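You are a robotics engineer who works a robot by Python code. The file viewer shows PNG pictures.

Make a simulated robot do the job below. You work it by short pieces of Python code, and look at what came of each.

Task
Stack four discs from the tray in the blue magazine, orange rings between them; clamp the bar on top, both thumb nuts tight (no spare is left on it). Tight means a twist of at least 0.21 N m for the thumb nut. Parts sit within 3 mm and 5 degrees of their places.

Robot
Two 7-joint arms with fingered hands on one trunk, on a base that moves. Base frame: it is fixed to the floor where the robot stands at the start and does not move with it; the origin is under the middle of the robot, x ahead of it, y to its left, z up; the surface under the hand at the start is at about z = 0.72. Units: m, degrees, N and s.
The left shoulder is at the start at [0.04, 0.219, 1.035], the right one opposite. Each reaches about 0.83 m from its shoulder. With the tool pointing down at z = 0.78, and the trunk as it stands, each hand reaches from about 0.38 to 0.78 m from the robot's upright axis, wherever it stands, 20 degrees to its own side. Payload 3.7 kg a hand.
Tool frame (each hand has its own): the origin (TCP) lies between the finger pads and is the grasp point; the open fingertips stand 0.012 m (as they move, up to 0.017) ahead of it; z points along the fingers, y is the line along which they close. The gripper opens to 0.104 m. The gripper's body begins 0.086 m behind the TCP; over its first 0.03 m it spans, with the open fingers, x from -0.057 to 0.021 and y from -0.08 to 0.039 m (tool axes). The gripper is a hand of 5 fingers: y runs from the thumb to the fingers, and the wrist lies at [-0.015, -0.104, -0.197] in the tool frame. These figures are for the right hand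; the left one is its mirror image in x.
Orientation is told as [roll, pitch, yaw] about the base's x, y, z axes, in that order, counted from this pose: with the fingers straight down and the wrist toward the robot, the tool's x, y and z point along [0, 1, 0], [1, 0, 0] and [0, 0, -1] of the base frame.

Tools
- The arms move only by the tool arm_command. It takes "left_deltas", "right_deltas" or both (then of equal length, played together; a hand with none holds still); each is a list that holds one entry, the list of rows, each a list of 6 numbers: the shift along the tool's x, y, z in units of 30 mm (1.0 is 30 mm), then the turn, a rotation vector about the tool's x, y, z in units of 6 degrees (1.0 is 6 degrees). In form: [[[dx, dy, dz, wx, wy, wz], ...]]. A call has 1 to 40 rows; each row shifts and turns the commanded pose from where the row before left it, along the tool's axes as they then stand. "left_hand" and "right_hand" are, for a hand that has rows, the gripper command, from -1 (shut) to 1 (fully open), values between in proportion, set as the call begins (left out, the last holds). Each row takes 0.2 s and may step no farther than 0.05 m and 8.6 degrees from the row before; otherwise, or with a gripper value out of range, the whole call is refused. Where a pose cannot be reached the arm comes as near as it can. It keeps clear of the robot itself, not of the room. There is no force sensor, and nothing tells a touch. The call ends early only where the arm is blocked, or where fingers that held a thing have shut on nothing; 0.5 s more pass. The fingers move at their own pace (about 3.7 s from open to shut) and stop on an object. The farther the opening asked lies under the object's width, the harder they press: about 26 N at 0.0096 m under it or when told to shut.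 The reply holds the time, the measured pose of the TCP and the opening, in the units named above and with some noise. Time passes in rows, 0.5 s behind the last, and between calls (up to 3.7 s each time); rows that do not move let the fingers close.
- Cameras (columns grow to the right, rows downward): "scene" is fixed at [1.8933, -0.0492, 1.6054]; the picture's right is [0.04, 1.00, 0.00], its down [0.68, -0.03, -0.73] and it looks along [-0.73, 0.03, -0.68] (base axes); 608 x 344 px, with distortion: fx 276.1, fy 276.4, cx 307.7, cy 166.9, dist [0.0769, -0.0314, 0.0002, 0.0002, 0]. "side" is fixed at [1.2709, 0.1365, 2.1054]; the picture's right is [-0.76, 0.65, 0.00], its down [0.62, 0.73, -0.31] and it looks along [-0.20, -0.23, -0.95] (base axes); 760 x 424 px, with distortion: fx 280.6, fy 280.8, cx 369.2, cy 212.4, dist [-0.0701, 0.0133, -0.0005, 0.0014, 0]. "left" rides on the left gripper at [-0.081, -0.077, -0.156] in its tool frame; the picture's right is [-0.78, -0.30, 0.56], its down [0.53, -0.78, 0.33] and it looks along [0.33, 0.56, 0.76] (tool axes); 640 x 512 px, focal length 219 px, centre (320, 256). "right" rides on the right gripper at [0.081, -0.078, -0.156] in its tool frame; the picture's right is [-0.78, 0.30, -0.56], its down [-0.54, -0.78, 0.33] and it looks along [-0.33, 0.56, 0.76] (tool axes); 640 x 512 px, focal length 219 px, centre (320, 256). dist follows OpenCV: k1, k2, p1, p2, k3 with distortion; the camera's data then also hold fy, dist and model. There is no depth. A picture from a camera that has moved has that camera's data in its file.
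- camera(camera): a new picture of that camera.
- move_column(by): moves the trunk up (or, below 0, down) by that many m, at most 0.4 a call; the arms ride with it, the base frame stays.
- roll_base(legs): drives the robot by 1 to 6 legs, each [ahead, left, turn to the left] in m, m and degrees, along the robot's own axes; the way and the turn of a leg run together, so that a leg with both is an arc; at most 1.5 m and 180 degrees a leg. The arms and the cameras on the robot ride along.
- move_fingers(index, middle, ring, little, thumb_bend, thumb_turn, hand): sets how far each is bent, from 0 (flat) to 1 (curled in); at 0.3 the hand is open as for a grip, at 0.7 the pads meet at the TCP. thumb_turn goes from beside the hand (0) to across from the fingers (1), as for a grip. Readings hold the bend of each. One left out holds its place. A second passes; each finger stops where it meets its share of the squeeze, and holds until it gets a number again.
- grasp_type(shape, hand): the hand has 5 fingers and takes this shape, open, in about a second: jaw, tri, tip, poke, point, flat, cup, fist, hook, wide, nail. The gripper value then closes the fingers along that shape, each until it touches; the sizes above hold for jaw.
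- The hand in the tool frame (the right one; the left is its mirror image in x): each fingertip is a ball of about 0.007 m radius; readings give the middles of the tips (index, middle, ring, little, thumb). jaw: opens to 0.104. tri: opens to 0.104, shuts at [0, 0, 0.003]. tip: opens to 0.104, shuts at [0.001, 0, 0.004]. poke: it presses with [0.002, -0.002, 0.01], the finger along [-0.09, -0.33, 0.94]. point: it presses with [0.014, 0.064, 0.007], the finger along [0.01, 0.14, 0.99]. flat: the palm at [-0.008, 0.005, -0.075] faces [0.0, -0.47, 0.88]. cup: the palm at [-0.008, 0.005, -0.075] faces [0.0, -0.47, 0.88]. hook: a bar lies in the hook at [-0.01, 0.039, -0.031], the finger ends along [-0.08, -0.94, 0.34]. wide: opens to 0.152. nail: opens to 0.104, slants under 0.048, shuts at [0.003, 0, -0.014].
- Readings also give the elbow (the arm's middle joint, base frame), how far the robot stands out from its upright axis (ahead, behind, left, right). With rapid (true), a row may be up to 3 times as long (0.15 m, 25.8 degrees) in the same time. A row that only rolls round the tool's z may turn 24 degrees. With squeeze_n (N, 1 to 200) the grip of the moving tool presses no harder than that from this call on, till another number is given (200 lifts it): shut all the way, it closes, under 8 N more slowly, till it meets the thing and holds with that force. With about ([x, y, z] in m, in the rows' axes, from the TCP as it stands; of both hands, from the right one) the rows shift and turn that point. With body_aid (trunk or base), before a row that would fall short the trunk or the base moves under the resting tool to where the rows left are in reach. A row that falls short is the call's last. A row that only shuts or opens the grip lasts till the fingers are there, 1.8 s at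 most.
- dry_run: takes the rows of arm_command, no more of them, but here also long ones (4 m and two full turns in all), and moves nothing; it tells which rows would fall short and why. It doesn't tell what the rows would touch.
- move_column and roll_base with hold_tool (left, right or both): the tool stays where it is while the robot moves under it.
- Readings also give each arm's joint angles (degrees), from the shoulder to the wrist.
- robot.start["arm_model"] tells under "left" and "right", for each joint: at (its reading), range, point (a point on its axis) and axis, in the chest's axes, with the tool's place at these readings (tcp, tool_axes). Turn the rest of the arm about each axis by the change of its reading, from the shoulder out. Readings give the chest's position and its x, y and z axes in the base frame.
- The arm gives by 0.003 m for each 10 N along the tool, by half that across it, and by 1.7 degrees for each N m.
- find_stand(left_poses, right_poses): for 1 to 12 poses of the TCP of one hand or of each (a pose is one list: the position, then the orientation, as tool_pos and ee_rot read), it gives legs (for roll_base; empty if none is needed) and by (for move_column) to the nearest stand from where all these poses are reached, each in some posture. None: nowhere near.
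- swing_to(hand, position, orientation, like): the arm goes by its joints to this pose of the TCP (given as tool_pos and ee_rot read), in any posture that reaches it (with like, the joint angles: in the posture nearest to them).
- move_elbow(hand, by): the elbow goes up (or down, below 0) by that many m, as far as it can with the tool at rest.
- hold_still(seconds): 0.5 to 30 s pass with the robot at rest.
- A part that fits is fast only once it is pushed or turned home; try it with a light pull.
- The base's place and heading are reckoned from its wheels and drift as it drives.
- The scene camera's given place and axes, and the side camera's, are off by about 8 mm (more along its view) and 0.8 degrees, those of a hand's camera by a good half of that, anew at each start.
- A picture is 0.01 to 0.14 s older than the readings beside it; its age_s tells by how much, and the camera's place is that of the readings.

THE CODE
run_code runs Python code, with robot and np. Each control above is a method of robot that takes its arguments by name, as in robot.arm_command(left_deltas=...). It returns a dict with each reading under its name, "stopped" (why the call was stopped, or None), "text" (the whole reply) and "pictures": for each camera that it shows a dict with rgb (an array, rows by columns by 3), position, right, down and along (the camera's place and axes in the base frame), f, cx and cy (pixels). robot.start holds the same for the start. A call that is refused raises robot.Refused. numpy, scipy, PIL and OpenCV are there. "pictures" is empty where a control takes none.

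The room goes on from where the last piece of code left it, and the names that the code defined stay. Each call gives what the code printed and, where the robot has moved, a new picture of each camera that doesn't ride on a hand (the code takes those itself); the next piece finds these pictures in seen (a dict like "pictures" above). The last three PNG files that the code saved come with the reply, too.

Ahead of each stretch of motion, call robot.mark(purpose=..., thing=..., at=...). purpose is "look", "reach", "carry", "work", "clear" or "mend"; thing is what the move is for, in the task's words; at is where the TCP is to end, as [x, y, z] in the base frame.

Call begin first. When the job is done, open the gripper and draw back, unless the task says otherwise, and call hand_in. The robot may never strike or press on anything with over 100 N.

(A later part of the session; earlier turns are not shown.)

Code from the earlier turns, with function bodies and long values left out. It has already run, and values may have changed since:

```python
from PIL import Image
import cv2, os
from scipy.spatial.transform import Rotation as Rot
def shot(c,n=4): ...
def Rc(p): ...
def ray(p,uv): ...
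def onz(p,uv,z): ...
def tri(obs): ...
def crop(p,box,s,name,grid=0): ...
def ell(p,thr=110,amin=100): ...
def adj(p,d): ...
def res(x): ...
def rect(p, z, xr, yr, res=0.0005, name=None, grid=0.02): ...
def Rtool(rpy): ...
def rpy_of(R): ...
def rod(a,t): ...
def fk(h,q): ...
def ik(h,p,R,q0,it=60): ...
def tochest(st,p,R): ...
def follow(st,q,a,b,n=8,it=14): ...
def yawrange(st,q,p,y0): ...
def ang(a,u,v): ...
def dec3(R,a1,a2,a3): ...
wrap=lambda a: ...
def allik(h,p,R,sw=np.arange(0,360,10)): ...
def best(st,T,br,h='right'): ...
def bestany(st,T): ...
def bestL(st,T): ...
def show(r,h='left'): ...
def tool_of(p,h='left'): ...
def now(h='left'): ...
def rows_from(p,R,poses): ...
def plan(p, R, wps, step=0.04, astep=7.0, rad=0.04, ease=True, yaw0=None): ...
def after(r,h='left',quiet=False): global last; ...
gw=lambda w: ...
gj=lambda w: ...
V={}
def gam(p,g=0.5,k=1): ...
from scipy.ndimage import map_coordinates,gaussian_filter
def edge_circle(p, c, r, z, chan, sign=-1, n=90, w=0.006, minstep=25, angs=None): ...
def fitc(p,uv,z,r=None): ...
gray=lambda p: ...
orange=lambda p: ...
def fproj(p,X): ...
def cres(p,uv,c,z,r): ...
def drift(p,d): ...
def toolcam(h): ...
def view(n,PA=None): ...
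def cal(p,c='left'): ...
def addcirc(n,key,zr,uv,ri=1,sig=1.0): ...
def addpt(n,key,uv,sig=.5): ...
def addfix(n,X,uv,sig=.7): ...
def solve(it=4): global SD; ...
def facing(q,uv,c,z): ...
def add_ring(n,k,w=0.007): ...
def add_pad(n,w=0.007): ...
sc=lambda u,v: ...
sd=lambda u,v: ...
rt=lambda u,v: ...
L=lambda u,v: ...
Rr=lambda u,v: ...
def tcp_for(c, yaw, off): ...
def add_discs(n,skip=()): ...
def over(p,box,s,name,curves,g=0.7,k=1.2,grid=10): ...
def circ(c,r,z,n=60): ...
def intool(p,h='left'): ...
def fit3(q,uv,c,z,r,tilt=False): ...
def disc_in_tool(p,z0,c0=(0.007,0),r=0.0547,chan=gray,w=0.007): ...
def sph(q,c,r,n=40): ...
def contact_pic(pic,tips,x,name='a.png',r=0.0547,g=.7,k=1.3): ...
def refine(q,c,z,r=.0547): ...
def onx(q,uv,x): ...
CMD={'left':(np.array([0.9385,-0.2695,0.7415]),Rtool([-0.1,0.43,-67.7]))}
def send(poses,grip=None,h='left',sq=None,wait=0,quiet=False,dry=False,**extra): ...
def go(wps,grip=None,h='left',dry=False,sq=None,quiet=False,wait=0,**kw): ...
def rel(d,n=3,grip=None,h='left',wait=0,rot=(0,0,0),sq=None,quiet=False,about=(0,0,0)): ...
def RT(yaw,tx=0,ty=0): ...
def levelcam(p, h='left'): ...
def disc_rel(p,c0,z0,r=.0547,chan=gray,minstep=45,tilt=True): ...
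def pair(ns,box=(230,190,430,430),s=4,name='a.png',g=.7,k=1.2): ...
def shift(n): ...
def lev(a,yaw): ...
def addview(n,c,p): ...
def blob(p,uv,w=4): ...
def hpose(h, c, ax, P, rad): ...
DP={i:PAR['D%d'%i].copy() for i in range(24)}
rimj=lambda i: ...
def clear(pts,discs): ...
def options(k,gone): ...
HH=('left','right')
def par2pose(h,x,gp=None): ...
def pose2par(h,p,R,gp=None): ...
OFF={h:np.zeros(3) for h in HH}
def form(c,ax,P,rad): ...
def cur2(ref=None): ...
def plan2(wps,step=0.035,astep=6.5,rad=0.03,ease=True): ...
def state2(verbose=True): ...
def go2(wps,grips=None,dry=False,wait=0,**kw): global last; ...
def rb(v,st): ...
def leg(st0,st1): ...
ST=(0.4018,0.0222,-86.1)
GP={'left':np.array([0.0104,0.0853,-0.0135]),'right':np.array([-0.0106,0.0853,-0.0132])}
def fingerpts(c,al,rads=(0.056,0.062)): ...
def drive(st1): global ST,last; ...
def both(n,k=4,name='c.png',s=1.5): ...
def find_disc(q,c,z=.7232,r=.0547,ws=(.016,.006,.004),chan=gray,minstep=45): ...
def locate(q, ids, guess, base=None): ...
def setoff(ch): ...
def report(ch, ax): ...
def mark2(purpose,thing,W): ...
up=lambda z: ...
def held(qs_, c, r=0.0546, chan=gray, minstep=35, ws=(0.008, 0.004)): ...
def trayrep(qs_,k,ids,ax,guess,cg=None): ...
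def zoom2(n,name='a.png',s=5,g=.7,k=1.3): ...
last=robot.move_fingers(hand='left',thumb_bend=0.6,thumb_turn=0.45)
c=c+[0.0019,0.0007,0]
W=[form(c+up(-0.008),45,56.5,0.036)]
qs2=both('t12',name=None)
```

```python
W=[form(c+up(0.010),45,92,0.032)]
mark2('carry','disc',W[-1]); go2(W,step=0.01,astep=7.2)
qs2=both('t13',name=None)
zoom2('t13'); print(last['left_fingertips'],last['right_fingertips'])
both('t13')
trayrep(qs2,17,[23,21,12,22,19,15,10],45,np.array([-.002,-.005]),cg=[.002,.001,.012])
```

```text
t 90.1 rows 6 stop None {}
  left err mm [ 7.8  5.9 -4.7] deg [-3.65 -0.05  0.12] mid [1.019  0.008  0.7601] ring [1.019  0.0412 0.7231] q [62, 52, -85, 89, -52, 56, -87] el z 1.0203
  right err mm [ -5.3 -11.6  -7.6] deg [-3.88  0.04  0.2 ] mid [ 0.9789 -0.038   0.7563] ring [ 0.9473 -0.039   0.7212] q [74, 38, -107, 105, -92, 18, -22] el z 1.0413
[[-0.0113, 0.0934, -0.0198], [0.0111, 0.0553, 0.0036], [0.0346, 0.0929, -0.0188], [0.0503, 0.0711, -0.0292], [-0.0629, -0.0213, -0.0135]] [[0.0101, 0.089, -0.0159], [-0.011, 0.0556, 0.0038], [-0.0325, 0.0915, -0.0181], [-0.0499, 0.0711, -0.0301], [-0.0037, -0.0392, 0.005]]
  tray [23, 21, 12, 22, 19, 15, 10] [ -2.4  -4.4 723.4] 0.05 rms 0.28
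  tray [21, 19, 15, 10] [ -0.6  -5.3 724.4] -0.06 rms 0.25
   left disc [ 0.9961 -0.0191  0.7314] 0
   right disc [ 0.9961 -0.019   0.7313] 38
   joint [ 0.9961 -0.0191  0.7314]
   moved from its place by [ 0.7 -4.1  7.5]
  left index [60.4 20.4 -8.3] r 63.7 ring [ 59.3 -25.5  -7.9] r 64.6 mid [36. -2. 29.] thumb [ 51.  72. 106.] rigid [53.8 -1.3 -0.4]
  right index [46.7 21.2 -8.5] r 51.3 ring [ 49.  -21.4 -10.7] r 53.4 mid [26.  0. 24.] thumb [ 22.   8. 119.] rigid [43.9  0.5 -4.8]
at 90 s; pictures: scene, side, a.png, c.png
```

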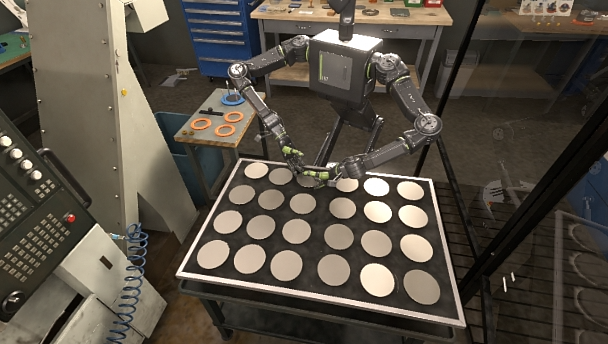

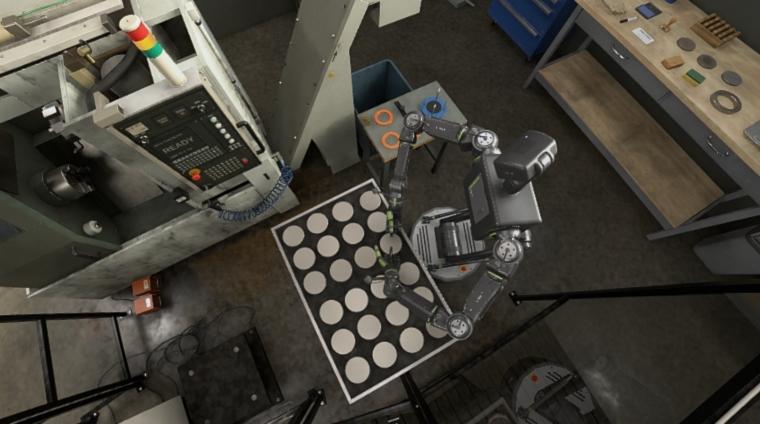

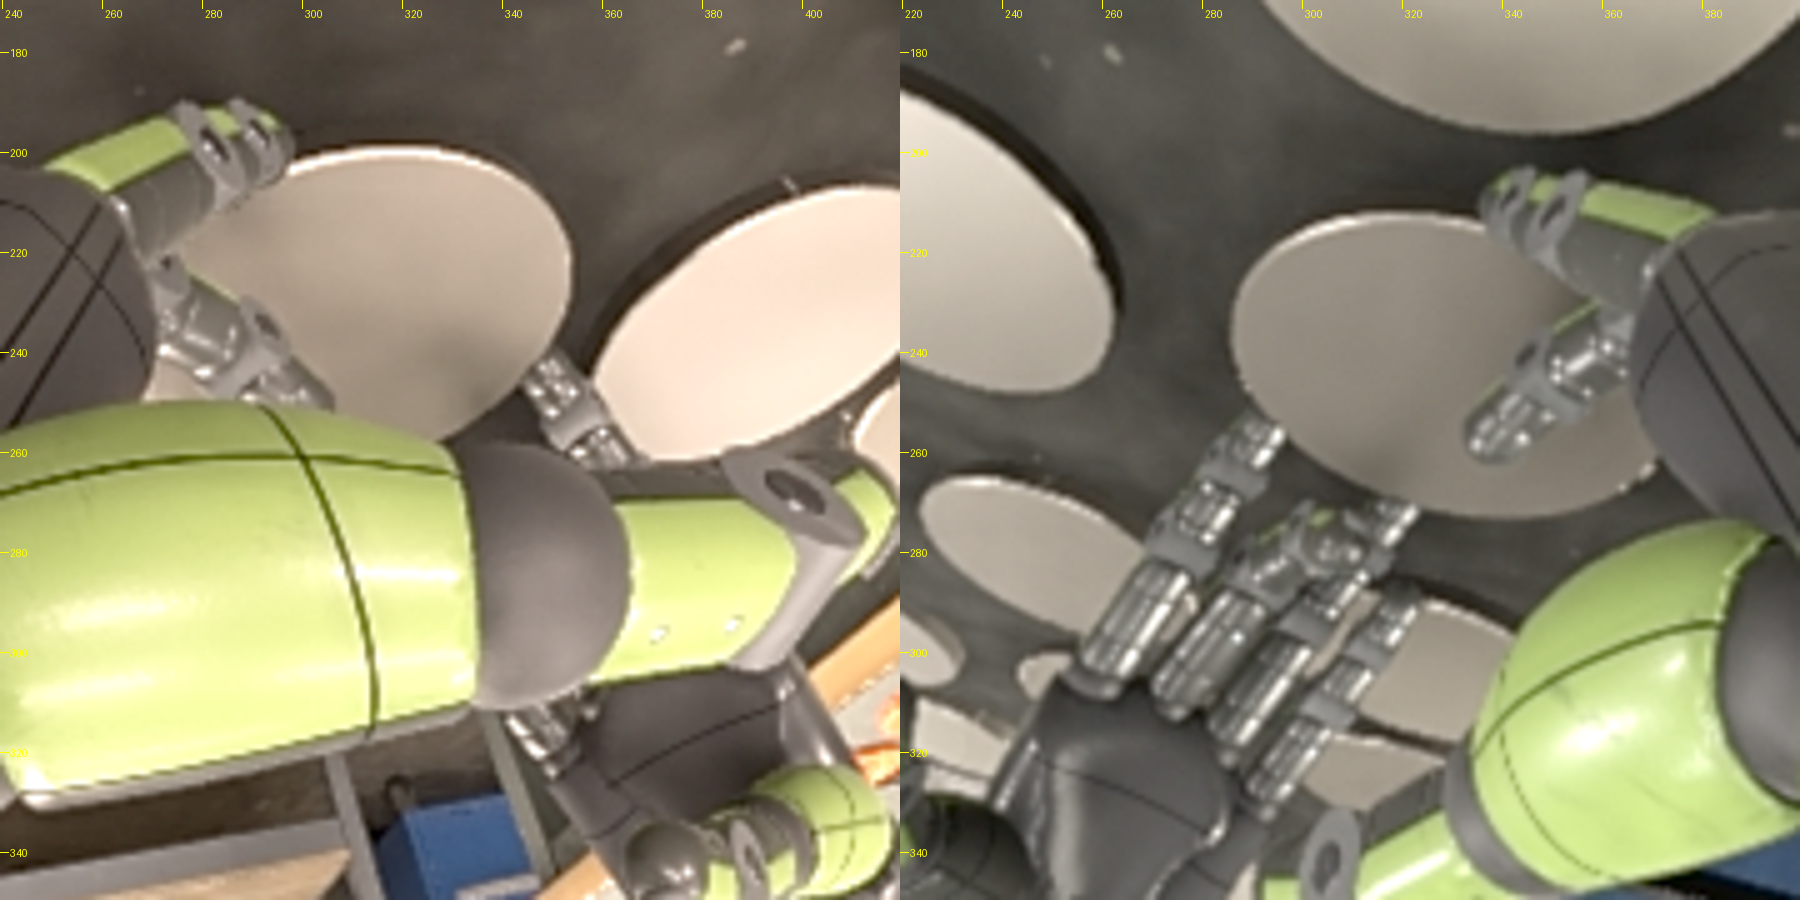

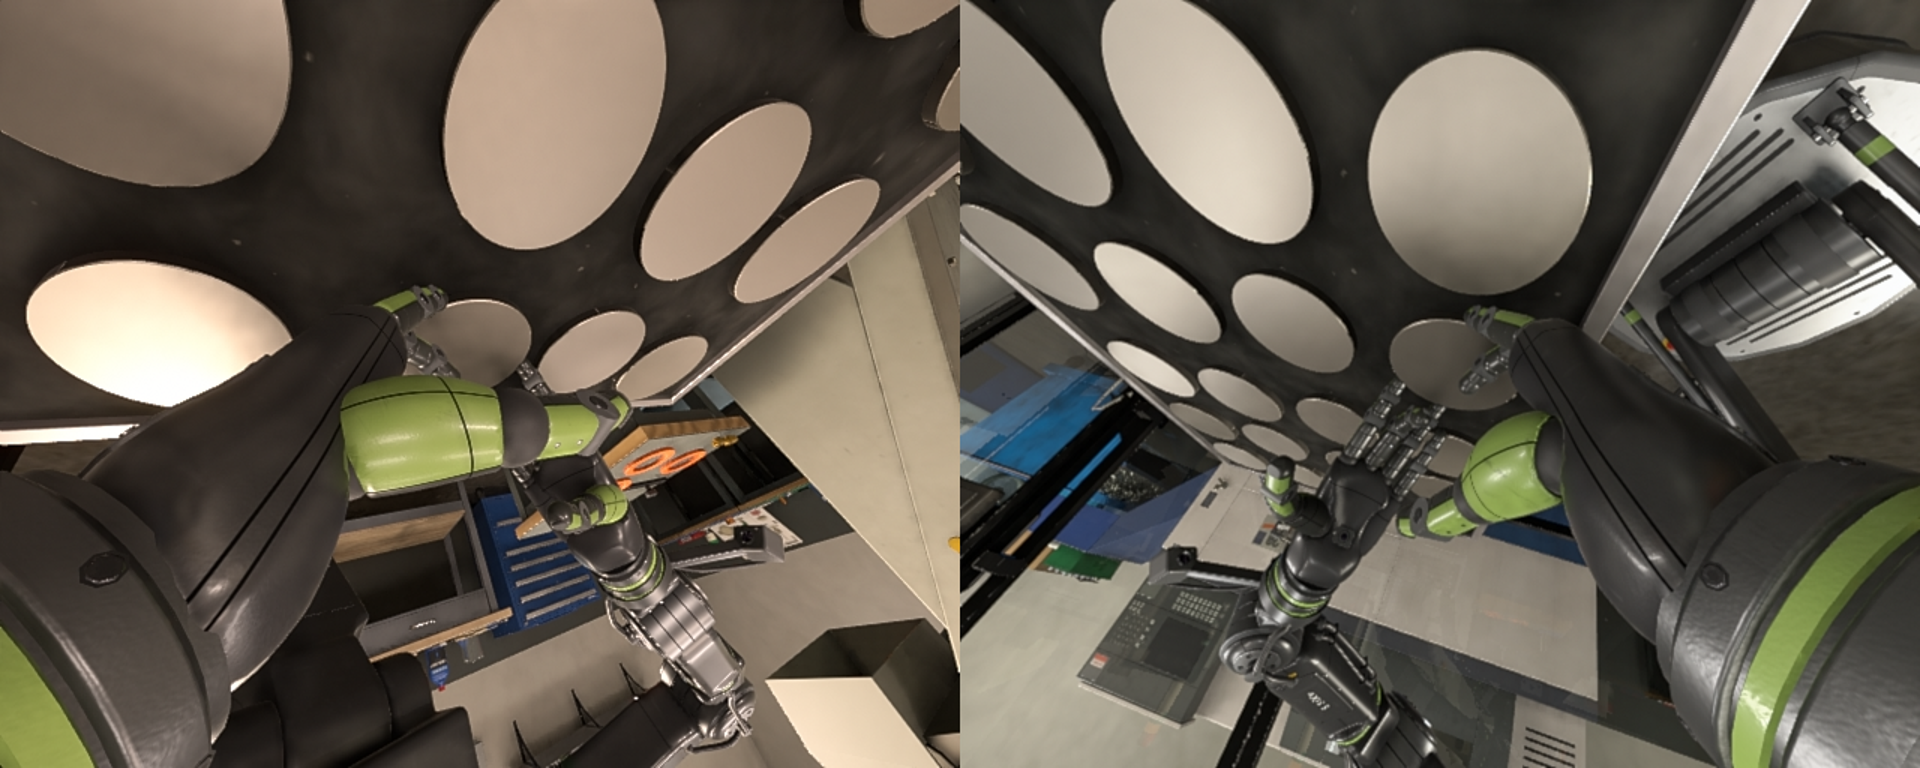

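```python
def ring3(x,r,a):
    R=Rot.from_rotvec([x[3],x[4],0]).as_matrix() if len(x)>3 else np.eye(3); return x[:3]+np.c_[r*np.cos(a),r*np.sin(a),0*a]@R.T
def edges3(q,x,r,g,wpx,ming,mask=None,n=120,sign=-1):
    a=np.linspace(0,2*np.pi,n,endpoint=False); P_=fproj(q,ring3(x,r,a)); T=fproj(q,ring3(x,r,a+.01))-P_; N=np.c_[T[:,1],-T[:,0]]; N/=np.linalg.norm(N,axis=1)[:,None]
    N*=np.sign(((fproj(q,ring3(x,r+.001,a))-P_)*N).sum(1))[:,None]; ts=np.arange(-wpx-1.5,wpx+1.51,.25); out=[]
    for k in range(n):
        uv=P_[k]+ts[:,None]*N[k]
        if uv.min()<1 or uv[:,0].max()>638 or uv[:,1].max()>510: continue
        v=map_coordinates(g,[uv[:,1],uv[:,0]],order=1); d=sign*(v[6:]-v[:-6]); j=d.argmax()
        if d[j]<ming or j<2 or j>len(d)-3: continue
        w=np.clip(d[max(0,j-4):j+5]-.6*d[j],0,None); t=(w*ts[3:-3][max(0,j-4):j+5]).sum()/w.sum(); e=P_[k]+t*N[k]
        if mask is not None and any(mask[int(round(m[1])),int(round(m[0]))] for m in(e-2*N[k],e+2*N[k])): continue
        out.append(np.r_[a[k],e,N[k]])
    return np.array(out).reshape(-1,5)
def greenmask(q):
    im=q['rgb'].astype(int); return cv2.dilate(((im[...,1]-im[...,0]>4)&(im[...,1]-im[...,2]>35)).astype(np.uint8),np.ones((3,3)))>0
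def fitring(qs_,x0,r=.0546,chan=gray,ming=14,ws=(7,3,1.5),tilt=True,fixz=False,sign=-1,name=None,verbose=True,tsig=3.):
    x=np.r_[x0,0,0][:5].astype(float); G=[chan(q) for q in qs_]; M=[greenmask(q) for q in qs_]; z0=x[2]
    for w in ws:
        E_=[edges3(q,x,r,g,w,ming,m,sign=sign) for q,g,m in zip(qs_,G,M)]
        f=lambda x:np.concatenate([((fproj(q,ring3(x,r,e[:,0]))-e[:,1:3])*e[:,3:]).sum(1) for q,e in zip(qs_,E_)])
        for it in range(12):
            r0=f(x); J=np.array([(f(x+1e-6*np.eye(5)[i])-r0)/1e-6 for i in range(5)]).T; wt=1/(1+(r0/max(.4,w/6))**2)
            pr=np.r_[0,0,1e12*fixz,[(1/np.radians(tsig))**2 if (tilt and w<5) else 1e10]*2]
            x=x-np.linalg.solve(J.T@(J*wt[:,None])+np.diag(pr+1e-3),J.T@(r0*wt)+pr*(x-[0,0,z0,0,0]))
    r0=f(x); ns=[int((abs(v)<.7).sum()) for v in np.split(r0,np.cumsum([len(e) for e in E_])[:-1])]
    if verbose: print('   ring fit',x[:3],'tilt',np.degrees(x[3:]).round(1),'inliers',ns)
    if name:
        ims=[]
        for q in qs_:
            cc=fproj(q,x[:3])[0].astype(int); over(q,(cc[0]-90,cc[1]-80,cc[0]+90,cc[1]+80),5,name,[(ring3(x,r,np.linspace(0,6.28,60)),'red')],grid=20); ims.append(np.array(Image.open(name)))
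        Image.fromarray(np.hstack(ims)).save(name)
    return x
def trayrep(qs_,k,ids,ax,guess,cg=(0,0,0),name='a.png'):
    ms={h:locate(q,ids,guess) for h,q in zip(HH,qs_)}; ch={h:ms[h](DP[k]) for h in HH}
    mean=np.mean([ch[h] for h in HH],0); q2=[]
    for h,q in zip(HH,qs_): q=dict(q); q['position']=q['position']-(ch[h]-mean); q2.append(q)
    x=fitring(q2,mean+np.array(cg),name=name); print('   moved from its place by',((x[:3]-mean)*1e3).round(1))
    report({h:x[:3]+ch[h]-mean for h in HH},ax); return x
trayrep(qs2,17,[23,21,12,22,19,15,10],45,np.array([-.002,-.005]),cg=[.003,.001,.005])
```

```text
tray [23, 21, 12, 22, 19, 15, 10] [ -2.4  -4.4 723.4] 0.05 rms 0.28
  tray [21, 19, 15, 10] [ -0.6  -5.3 724.4] -0.06 rms 0.25
   ring fit [ 0.9991 -0.0143  0.7258] tilt [-0.5 -1.2] inliers [58, 83]
   moved from its place by [3.7 0.7 1.9]
  left index [54.7 21.7 -2.6] r 58.9 ring [ 53.7 -24.2  -2.3] r 58.9 mid [30. -1. 35.] thumb [ 45.  73. 112.] rigid [48.2 -0.   5.2]
  right index [52.3 22.5 -2.8] r 57.0 ring [ 54.6 -20.1  -5.1] r 58.2 mid [32.  2. 30.] thumb [ 27.   9. 125.] rigid [49.5  1.8  0.9]
at 90 s; pictures: a.png
```

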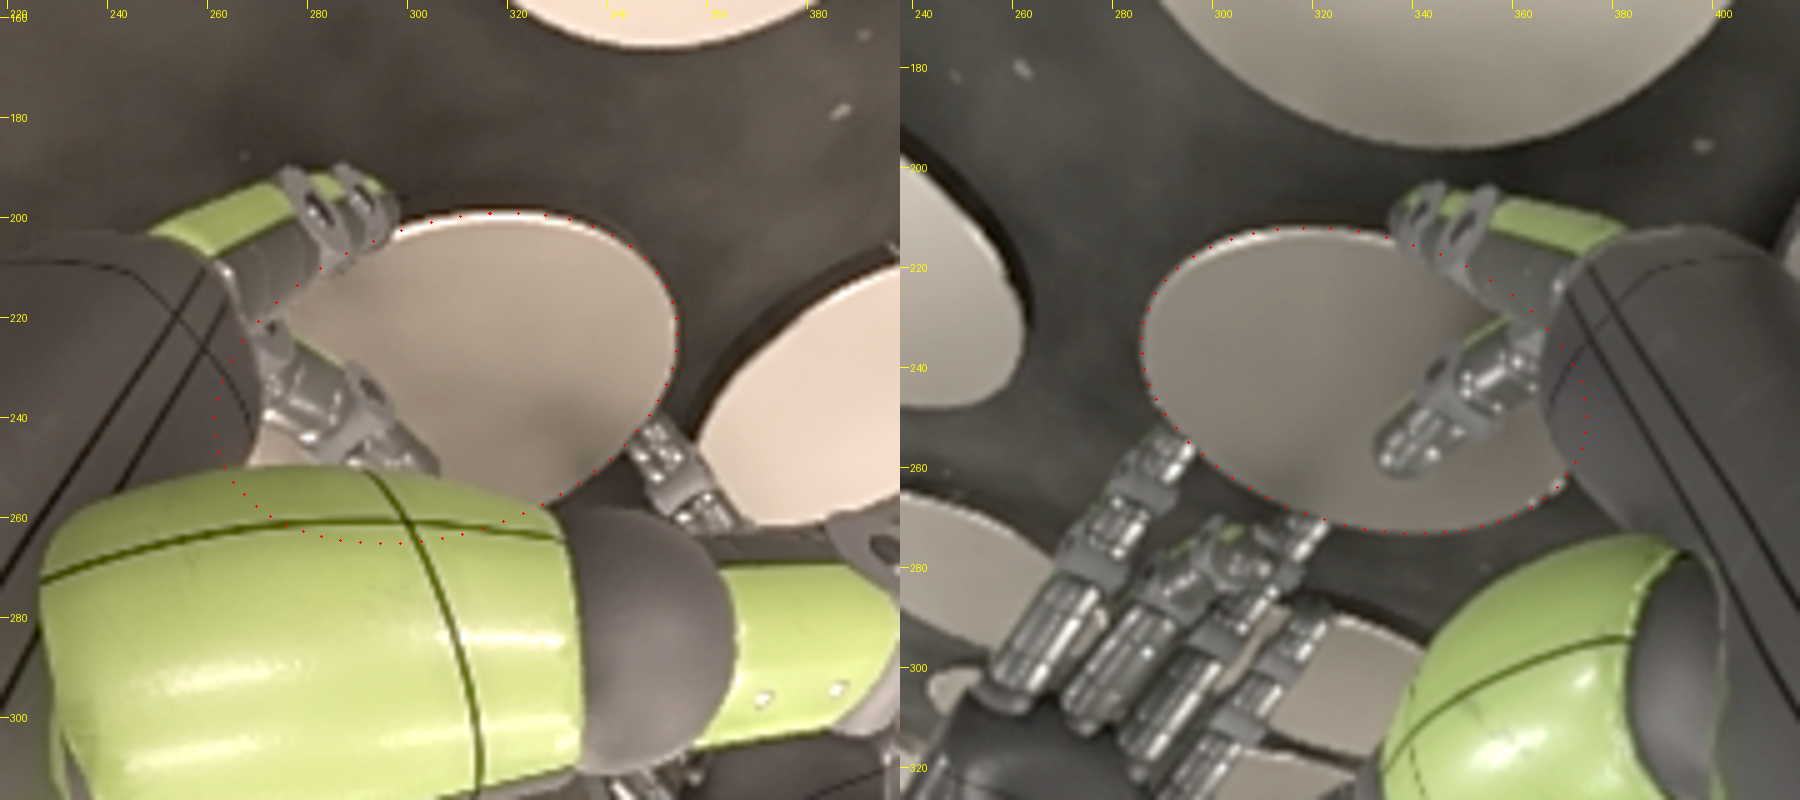

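```python
for n,cg in [('d1q',(0.9347,-0.2487,.7225)),('d1r',(0.934,-0.2511,.7234)),('d1s',(0.9319,-0.2487,.7268)),('d1t',(0.9337,-0.2516,.7237))]:
    q=cal(V[n]); x=fitring([q],cg,verbose=False); y=fitring([q],np.r_[DP[21],.723],tilt=False,verbose=False,ws=(9,4,1.5)); print(n,x[:3],np.degrees(x[3:]).round(1),'neighbour z',y[2].round(4),'diff',((x[2]-y[2])*1e3).round(1))
q=qs2[0]; m=locate(q,[23,21,12,22,19,15,10],np.array([-.002,-.005]))
cs=[]
for i in(21,19):
    cc=m(DP[i]); cs+=[(circ(cc,.0546,cc[2]),'red'),(circ(cc,.0546,cc[2]-.010),'cyan')]
over(q,(280,100,500,270),7,'a.png',cs,g=.8,k=2.2)
crop(gam(qs2[1],.8,2.2),(200,170,400,300),7,'b.png',10)
data=[('left',[82,37,-104,101,-92,62,-36],[1.7,2.5,1.3],[-2.08,.13,-.38]),('right',[87,12,-111,93,-94,56,2],[-3.1,-4,2.3],[-1.95,-.37,.66]),
('left',[80,38,-102,100,-90,61,-39],[6.5,3.7,3],[-3.33,.26,-.11]),('right',[86,13,-110,93,-96,54,2],[-6.9,-8,1.8],[-3.93,-.13,.53]),
('left',[62,52,-85,89,-52,56,-87],[7.8,5.9,-4.7],[-3.65,-.05,.12]),('right',[74,38,-107,105,-92,18,-22],[-5.3,-11.6,-7.6],[-3.88,.04,.2]),
('left',[81,39,-103,101,-91,62,-40],[-1.1,-2.1,3.1],[-1.23,.45,-.4]),('right',[86,15,-111,96,-97,54,2],[.5,-2.2,4.4],[-.83,-.13,-.04])]
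base={'left':np.array([-1.9,-2.2,-0.3]),'right':np.array([-0.2,-1.4,0])}; Rb=rod(np.array([0,0,1.]),np.radians(ST[2]))
for h,qq,e,w in data:
    p,R,J=fk(h,qq); Jm=np.array([np.r_[np.cross(a,p-o),a] for o,a in J]).T; e6=np.r_[Rb.T@(np.array(e)-base[h])*1e-3,R@np.radians(w)]
    ew=e6[:3]+np.cross(e6[3:],J[5][0]-p)
    print(h,'tool err',(R.T@e6[:3]*1e3).round(1),'wrist shift (world)',(Rb@ew*1e3).round(1),'dq',np.degrees(np.linalg.pinv(Jm)@e6).round(1))
```

```text
d1q [ 0.9351 -0.2493  0.7214] [-0.6 -0.1] neighbour z 0.7224 diff -0.9
d1r [ 0.9342 -0.2515  0.7227] [-0.5 -0. ] neighbour z 0.7232 diff -0.6
d1s [ 0.9323 -0.2491  0.7262] [ 0.2 -0.8] neighbour z 0.7244 diff 1.8
d1t [ 0.9341 -0.2521  0.7217] [-1.3 -0.4] neighbour z 0.7232 diff -1.6
  tray [23, 21, 12, 22, 19, 15, 10] [ -2.4  -4.4 723.4] 0.05 rms 0.28
left tool err [ 0.8  2.5 -5.5] wrist shift (world) [-0.9 -1.5  4.8] dq [ 1.1 -0.2 -0.5  0.3 -0.4  1.8  1.1]
right tool err [-0.2  0.8 -4.5] wrist shift (world) [3.9 0.6 5.3] dq [ 0.7 -0.5  0.2 -0.6  2.   2.2 -0.7]
left tool err [ -1.8   3.4 -10.1] wrist shift (world) [ 1.  -3.2  8.9] dq [ 1.8 -0.4 -0.8  0.  -0.7  2.9  1.1]
right tool err [ 0.   4.3 -8.5] wrist shift (world) [4.3 2.2 8.3] dq [ 1.5 -0.8 -0.3 -0.4  2.4  3.9 -0.2]
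left tool err [ -1.    4.7 -12.5] wrist shift (world) [4.4 3.7 8. ] dq [ 1.9  0.9 -1.4  0.3 -3.   0.5  2. ]
right tool err [  3.7   7.9 -10.5] wrist shift (world) [ 0.4 -5.1  5.6] dq [ 1.8  0.4 -1.2  0.1 -1.2  3.2  2.2]
left tool err [-0.5 -2.3 -2.6] wrist shift (world) [-0.8 -4.6  5.5] dq [ 0.9 -0.7 -0.1 -0.2  0.4  1.6  0.6]
right tool err [ 1.1 -3.4 -2.8] wrist shift (world) [3.  1.  5.7] dq [ 0.7 -0.4  0.3 -0.3  1.1  1.2 -0.4]
at 90 s; pictures: a.png, b.png
```

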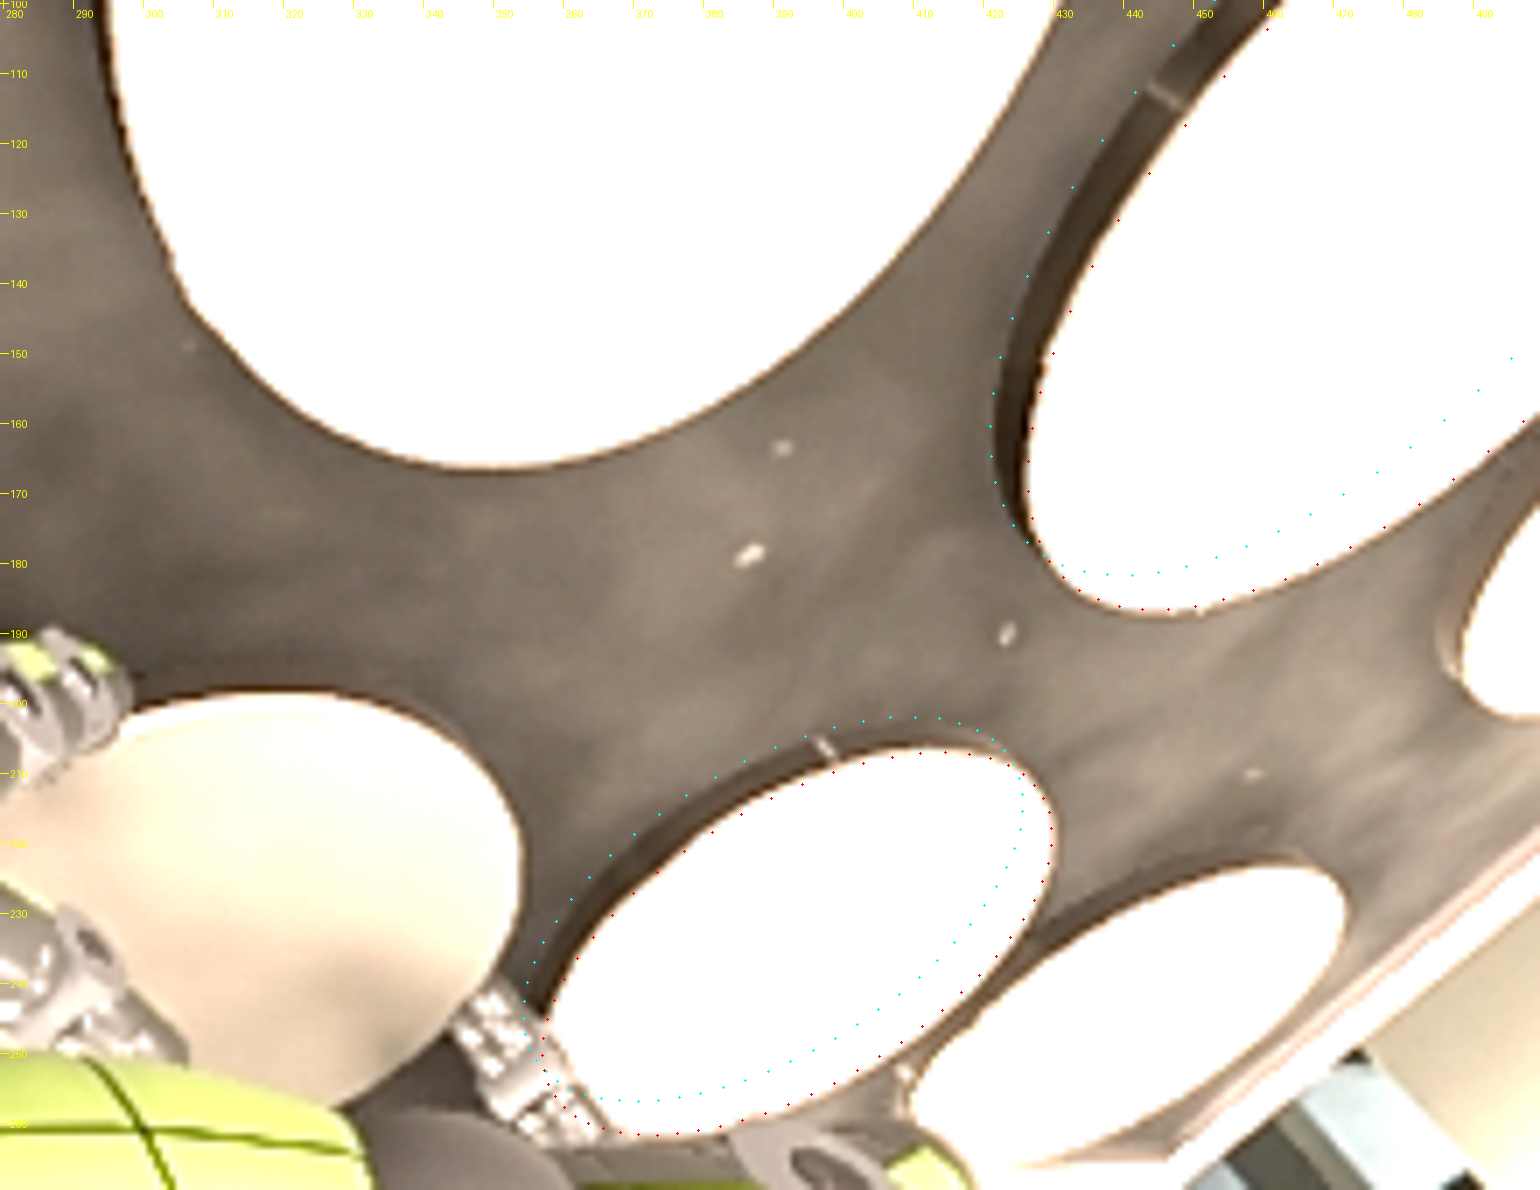

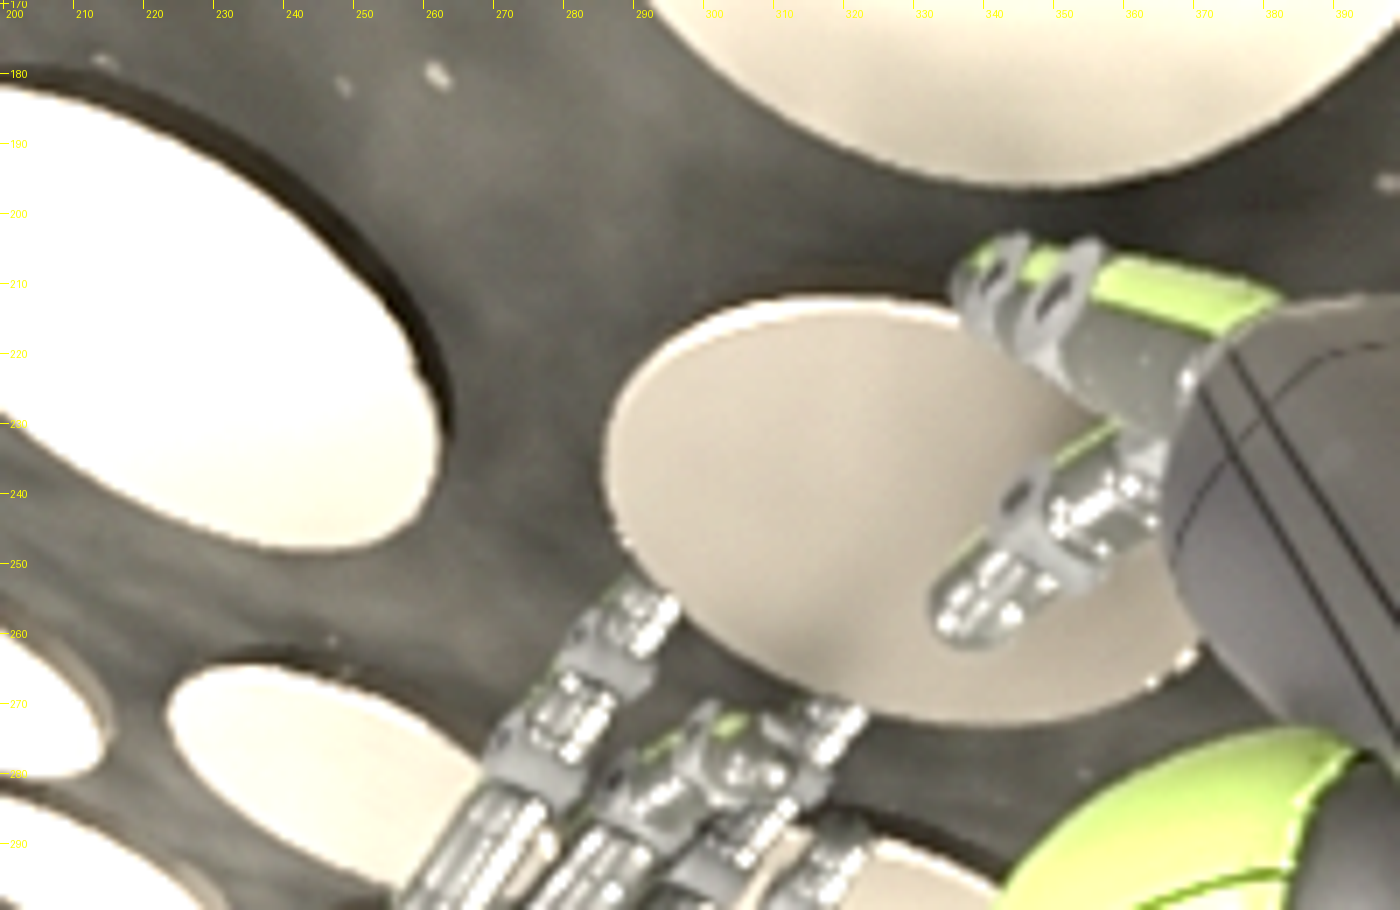

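```python
import inspect
print(GP,OFF,CMD)
L,R=both('s0')
print(last['text'] if isinstance(last,dict) and 'text' in last else last)
```

```text
{'left': array([ 0.0104,  0.0853, -0.0135]), 'right': array([-0.0106,  0.0853, -0.0132])} {'left': array([0.0012, 0.0028, 0.    ]), 'right': array([ 0.0019,  0.0021, -0.0006])} {'left': (array([ 1.0204, -0.0042,  0.8201]), array([[-0.7071, -0.0247, -0.7067],
       [ 0.7071, -0.0247, -0.7067],
       [ 0.    , -0.9994,  0.0349]])), 'right': (array([ 0.9907, -0.0357,  0.8195]), array([[ 0.7071,  0.0247,  0.7067],
       [-0.7071,  0.0247,  0.7067],
       [ 0.    , -0.9994,  0.0349]]))}
time: 90.1
left_tool_pos: [1.0285, 0.0021, 0.8157]
left_ee_rot: [-5.1, 88.4, 39.9]
left_gripper_width: 0.1094
left_shape: fingers
left_bend: [0.03, 0.33, 0.03, 0.09, 0.4, 0.38]
left_fingertips: [[-0.0113, 0.0934, -0.0198], [0.0111, 0.0553, 0.0036], [0.0346, 0.0929, -0.0188], [0.0503, 0.0711, -0.0292], [-0.0629, -0.0213, -0.0135]]
left_joint angles: [61.9, 52.2, -85.0, 88.6, -52.4, 56.5, -86.6]
left_elbow: [1.0583, 0.4124, 1.0203]
right_tool_pos: [0.985, -0.0478, 0.8124]
right_ee_rot: [-7.0, 88.3, -142.3]
right_gripper_width: 0.1154
right_shape: fingers
right_bend: [0.06, 0.33, 0.06, 0.1, 0.33, 1.0]
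right_fingertips: [[0.0101, 0.089, -0.0159], [-0.011, 0.0556, 0.0038], [-0.0325, 0.0915, -0.0181], [-0.0499, 0.0711, -0.0301], [-0.0037, -0.0392, 0.005]]
right_joint angles: [73.9, 38.1, -107.4, 105.3, -92.1, 17.7, -22.3]
right_elbow: [0.6108, -0.3217, 1.0413]
left joints allow a turn about the tool's z of: [70.0, -80.0]
right joints allow a turn about the tool's z of: [0.0, 0.0]
trunk travel left (down, up): [-0.356, 0.115]
robot x, y, heading: [0.6075, 0.1771, -35.6]
stands out: [0.517, 0.37, 0.526, 0.47]
chest position: [0.6114, 0.17, 1.1194]
chest axes: [[0.8137, -0.5813, -0.0025], [0.5813, 0.8137, -0.0005], [0.0024, -0.001, 1.0]]
at 90 s; pictures: c.png
```

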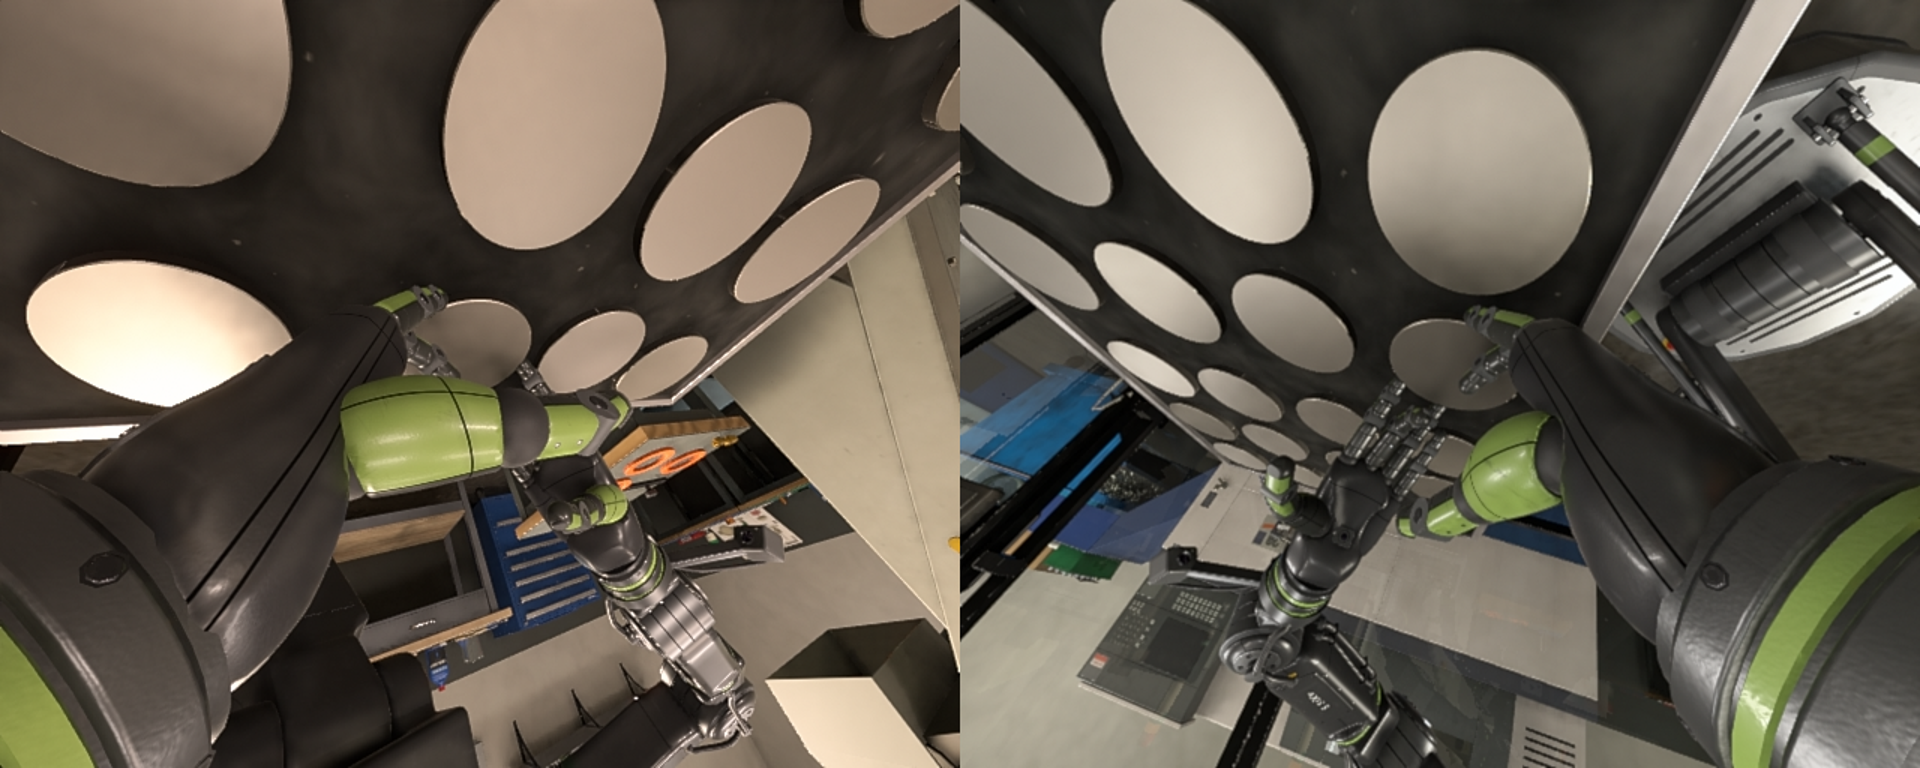

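```python
sc=shot('scene',4); sd=shot('side',4)
Image.fromarray(sc['rgb']).resize((1824,1032),Image.LANCZOS).save('b.png')
Image.fromarray(sd['rgb']).resize((1900,1060),Image.LANCZOS).save('c.png')
zoom2('s0')
```

```text
at 90 s; pictures: b.png, c.png, a.png
```

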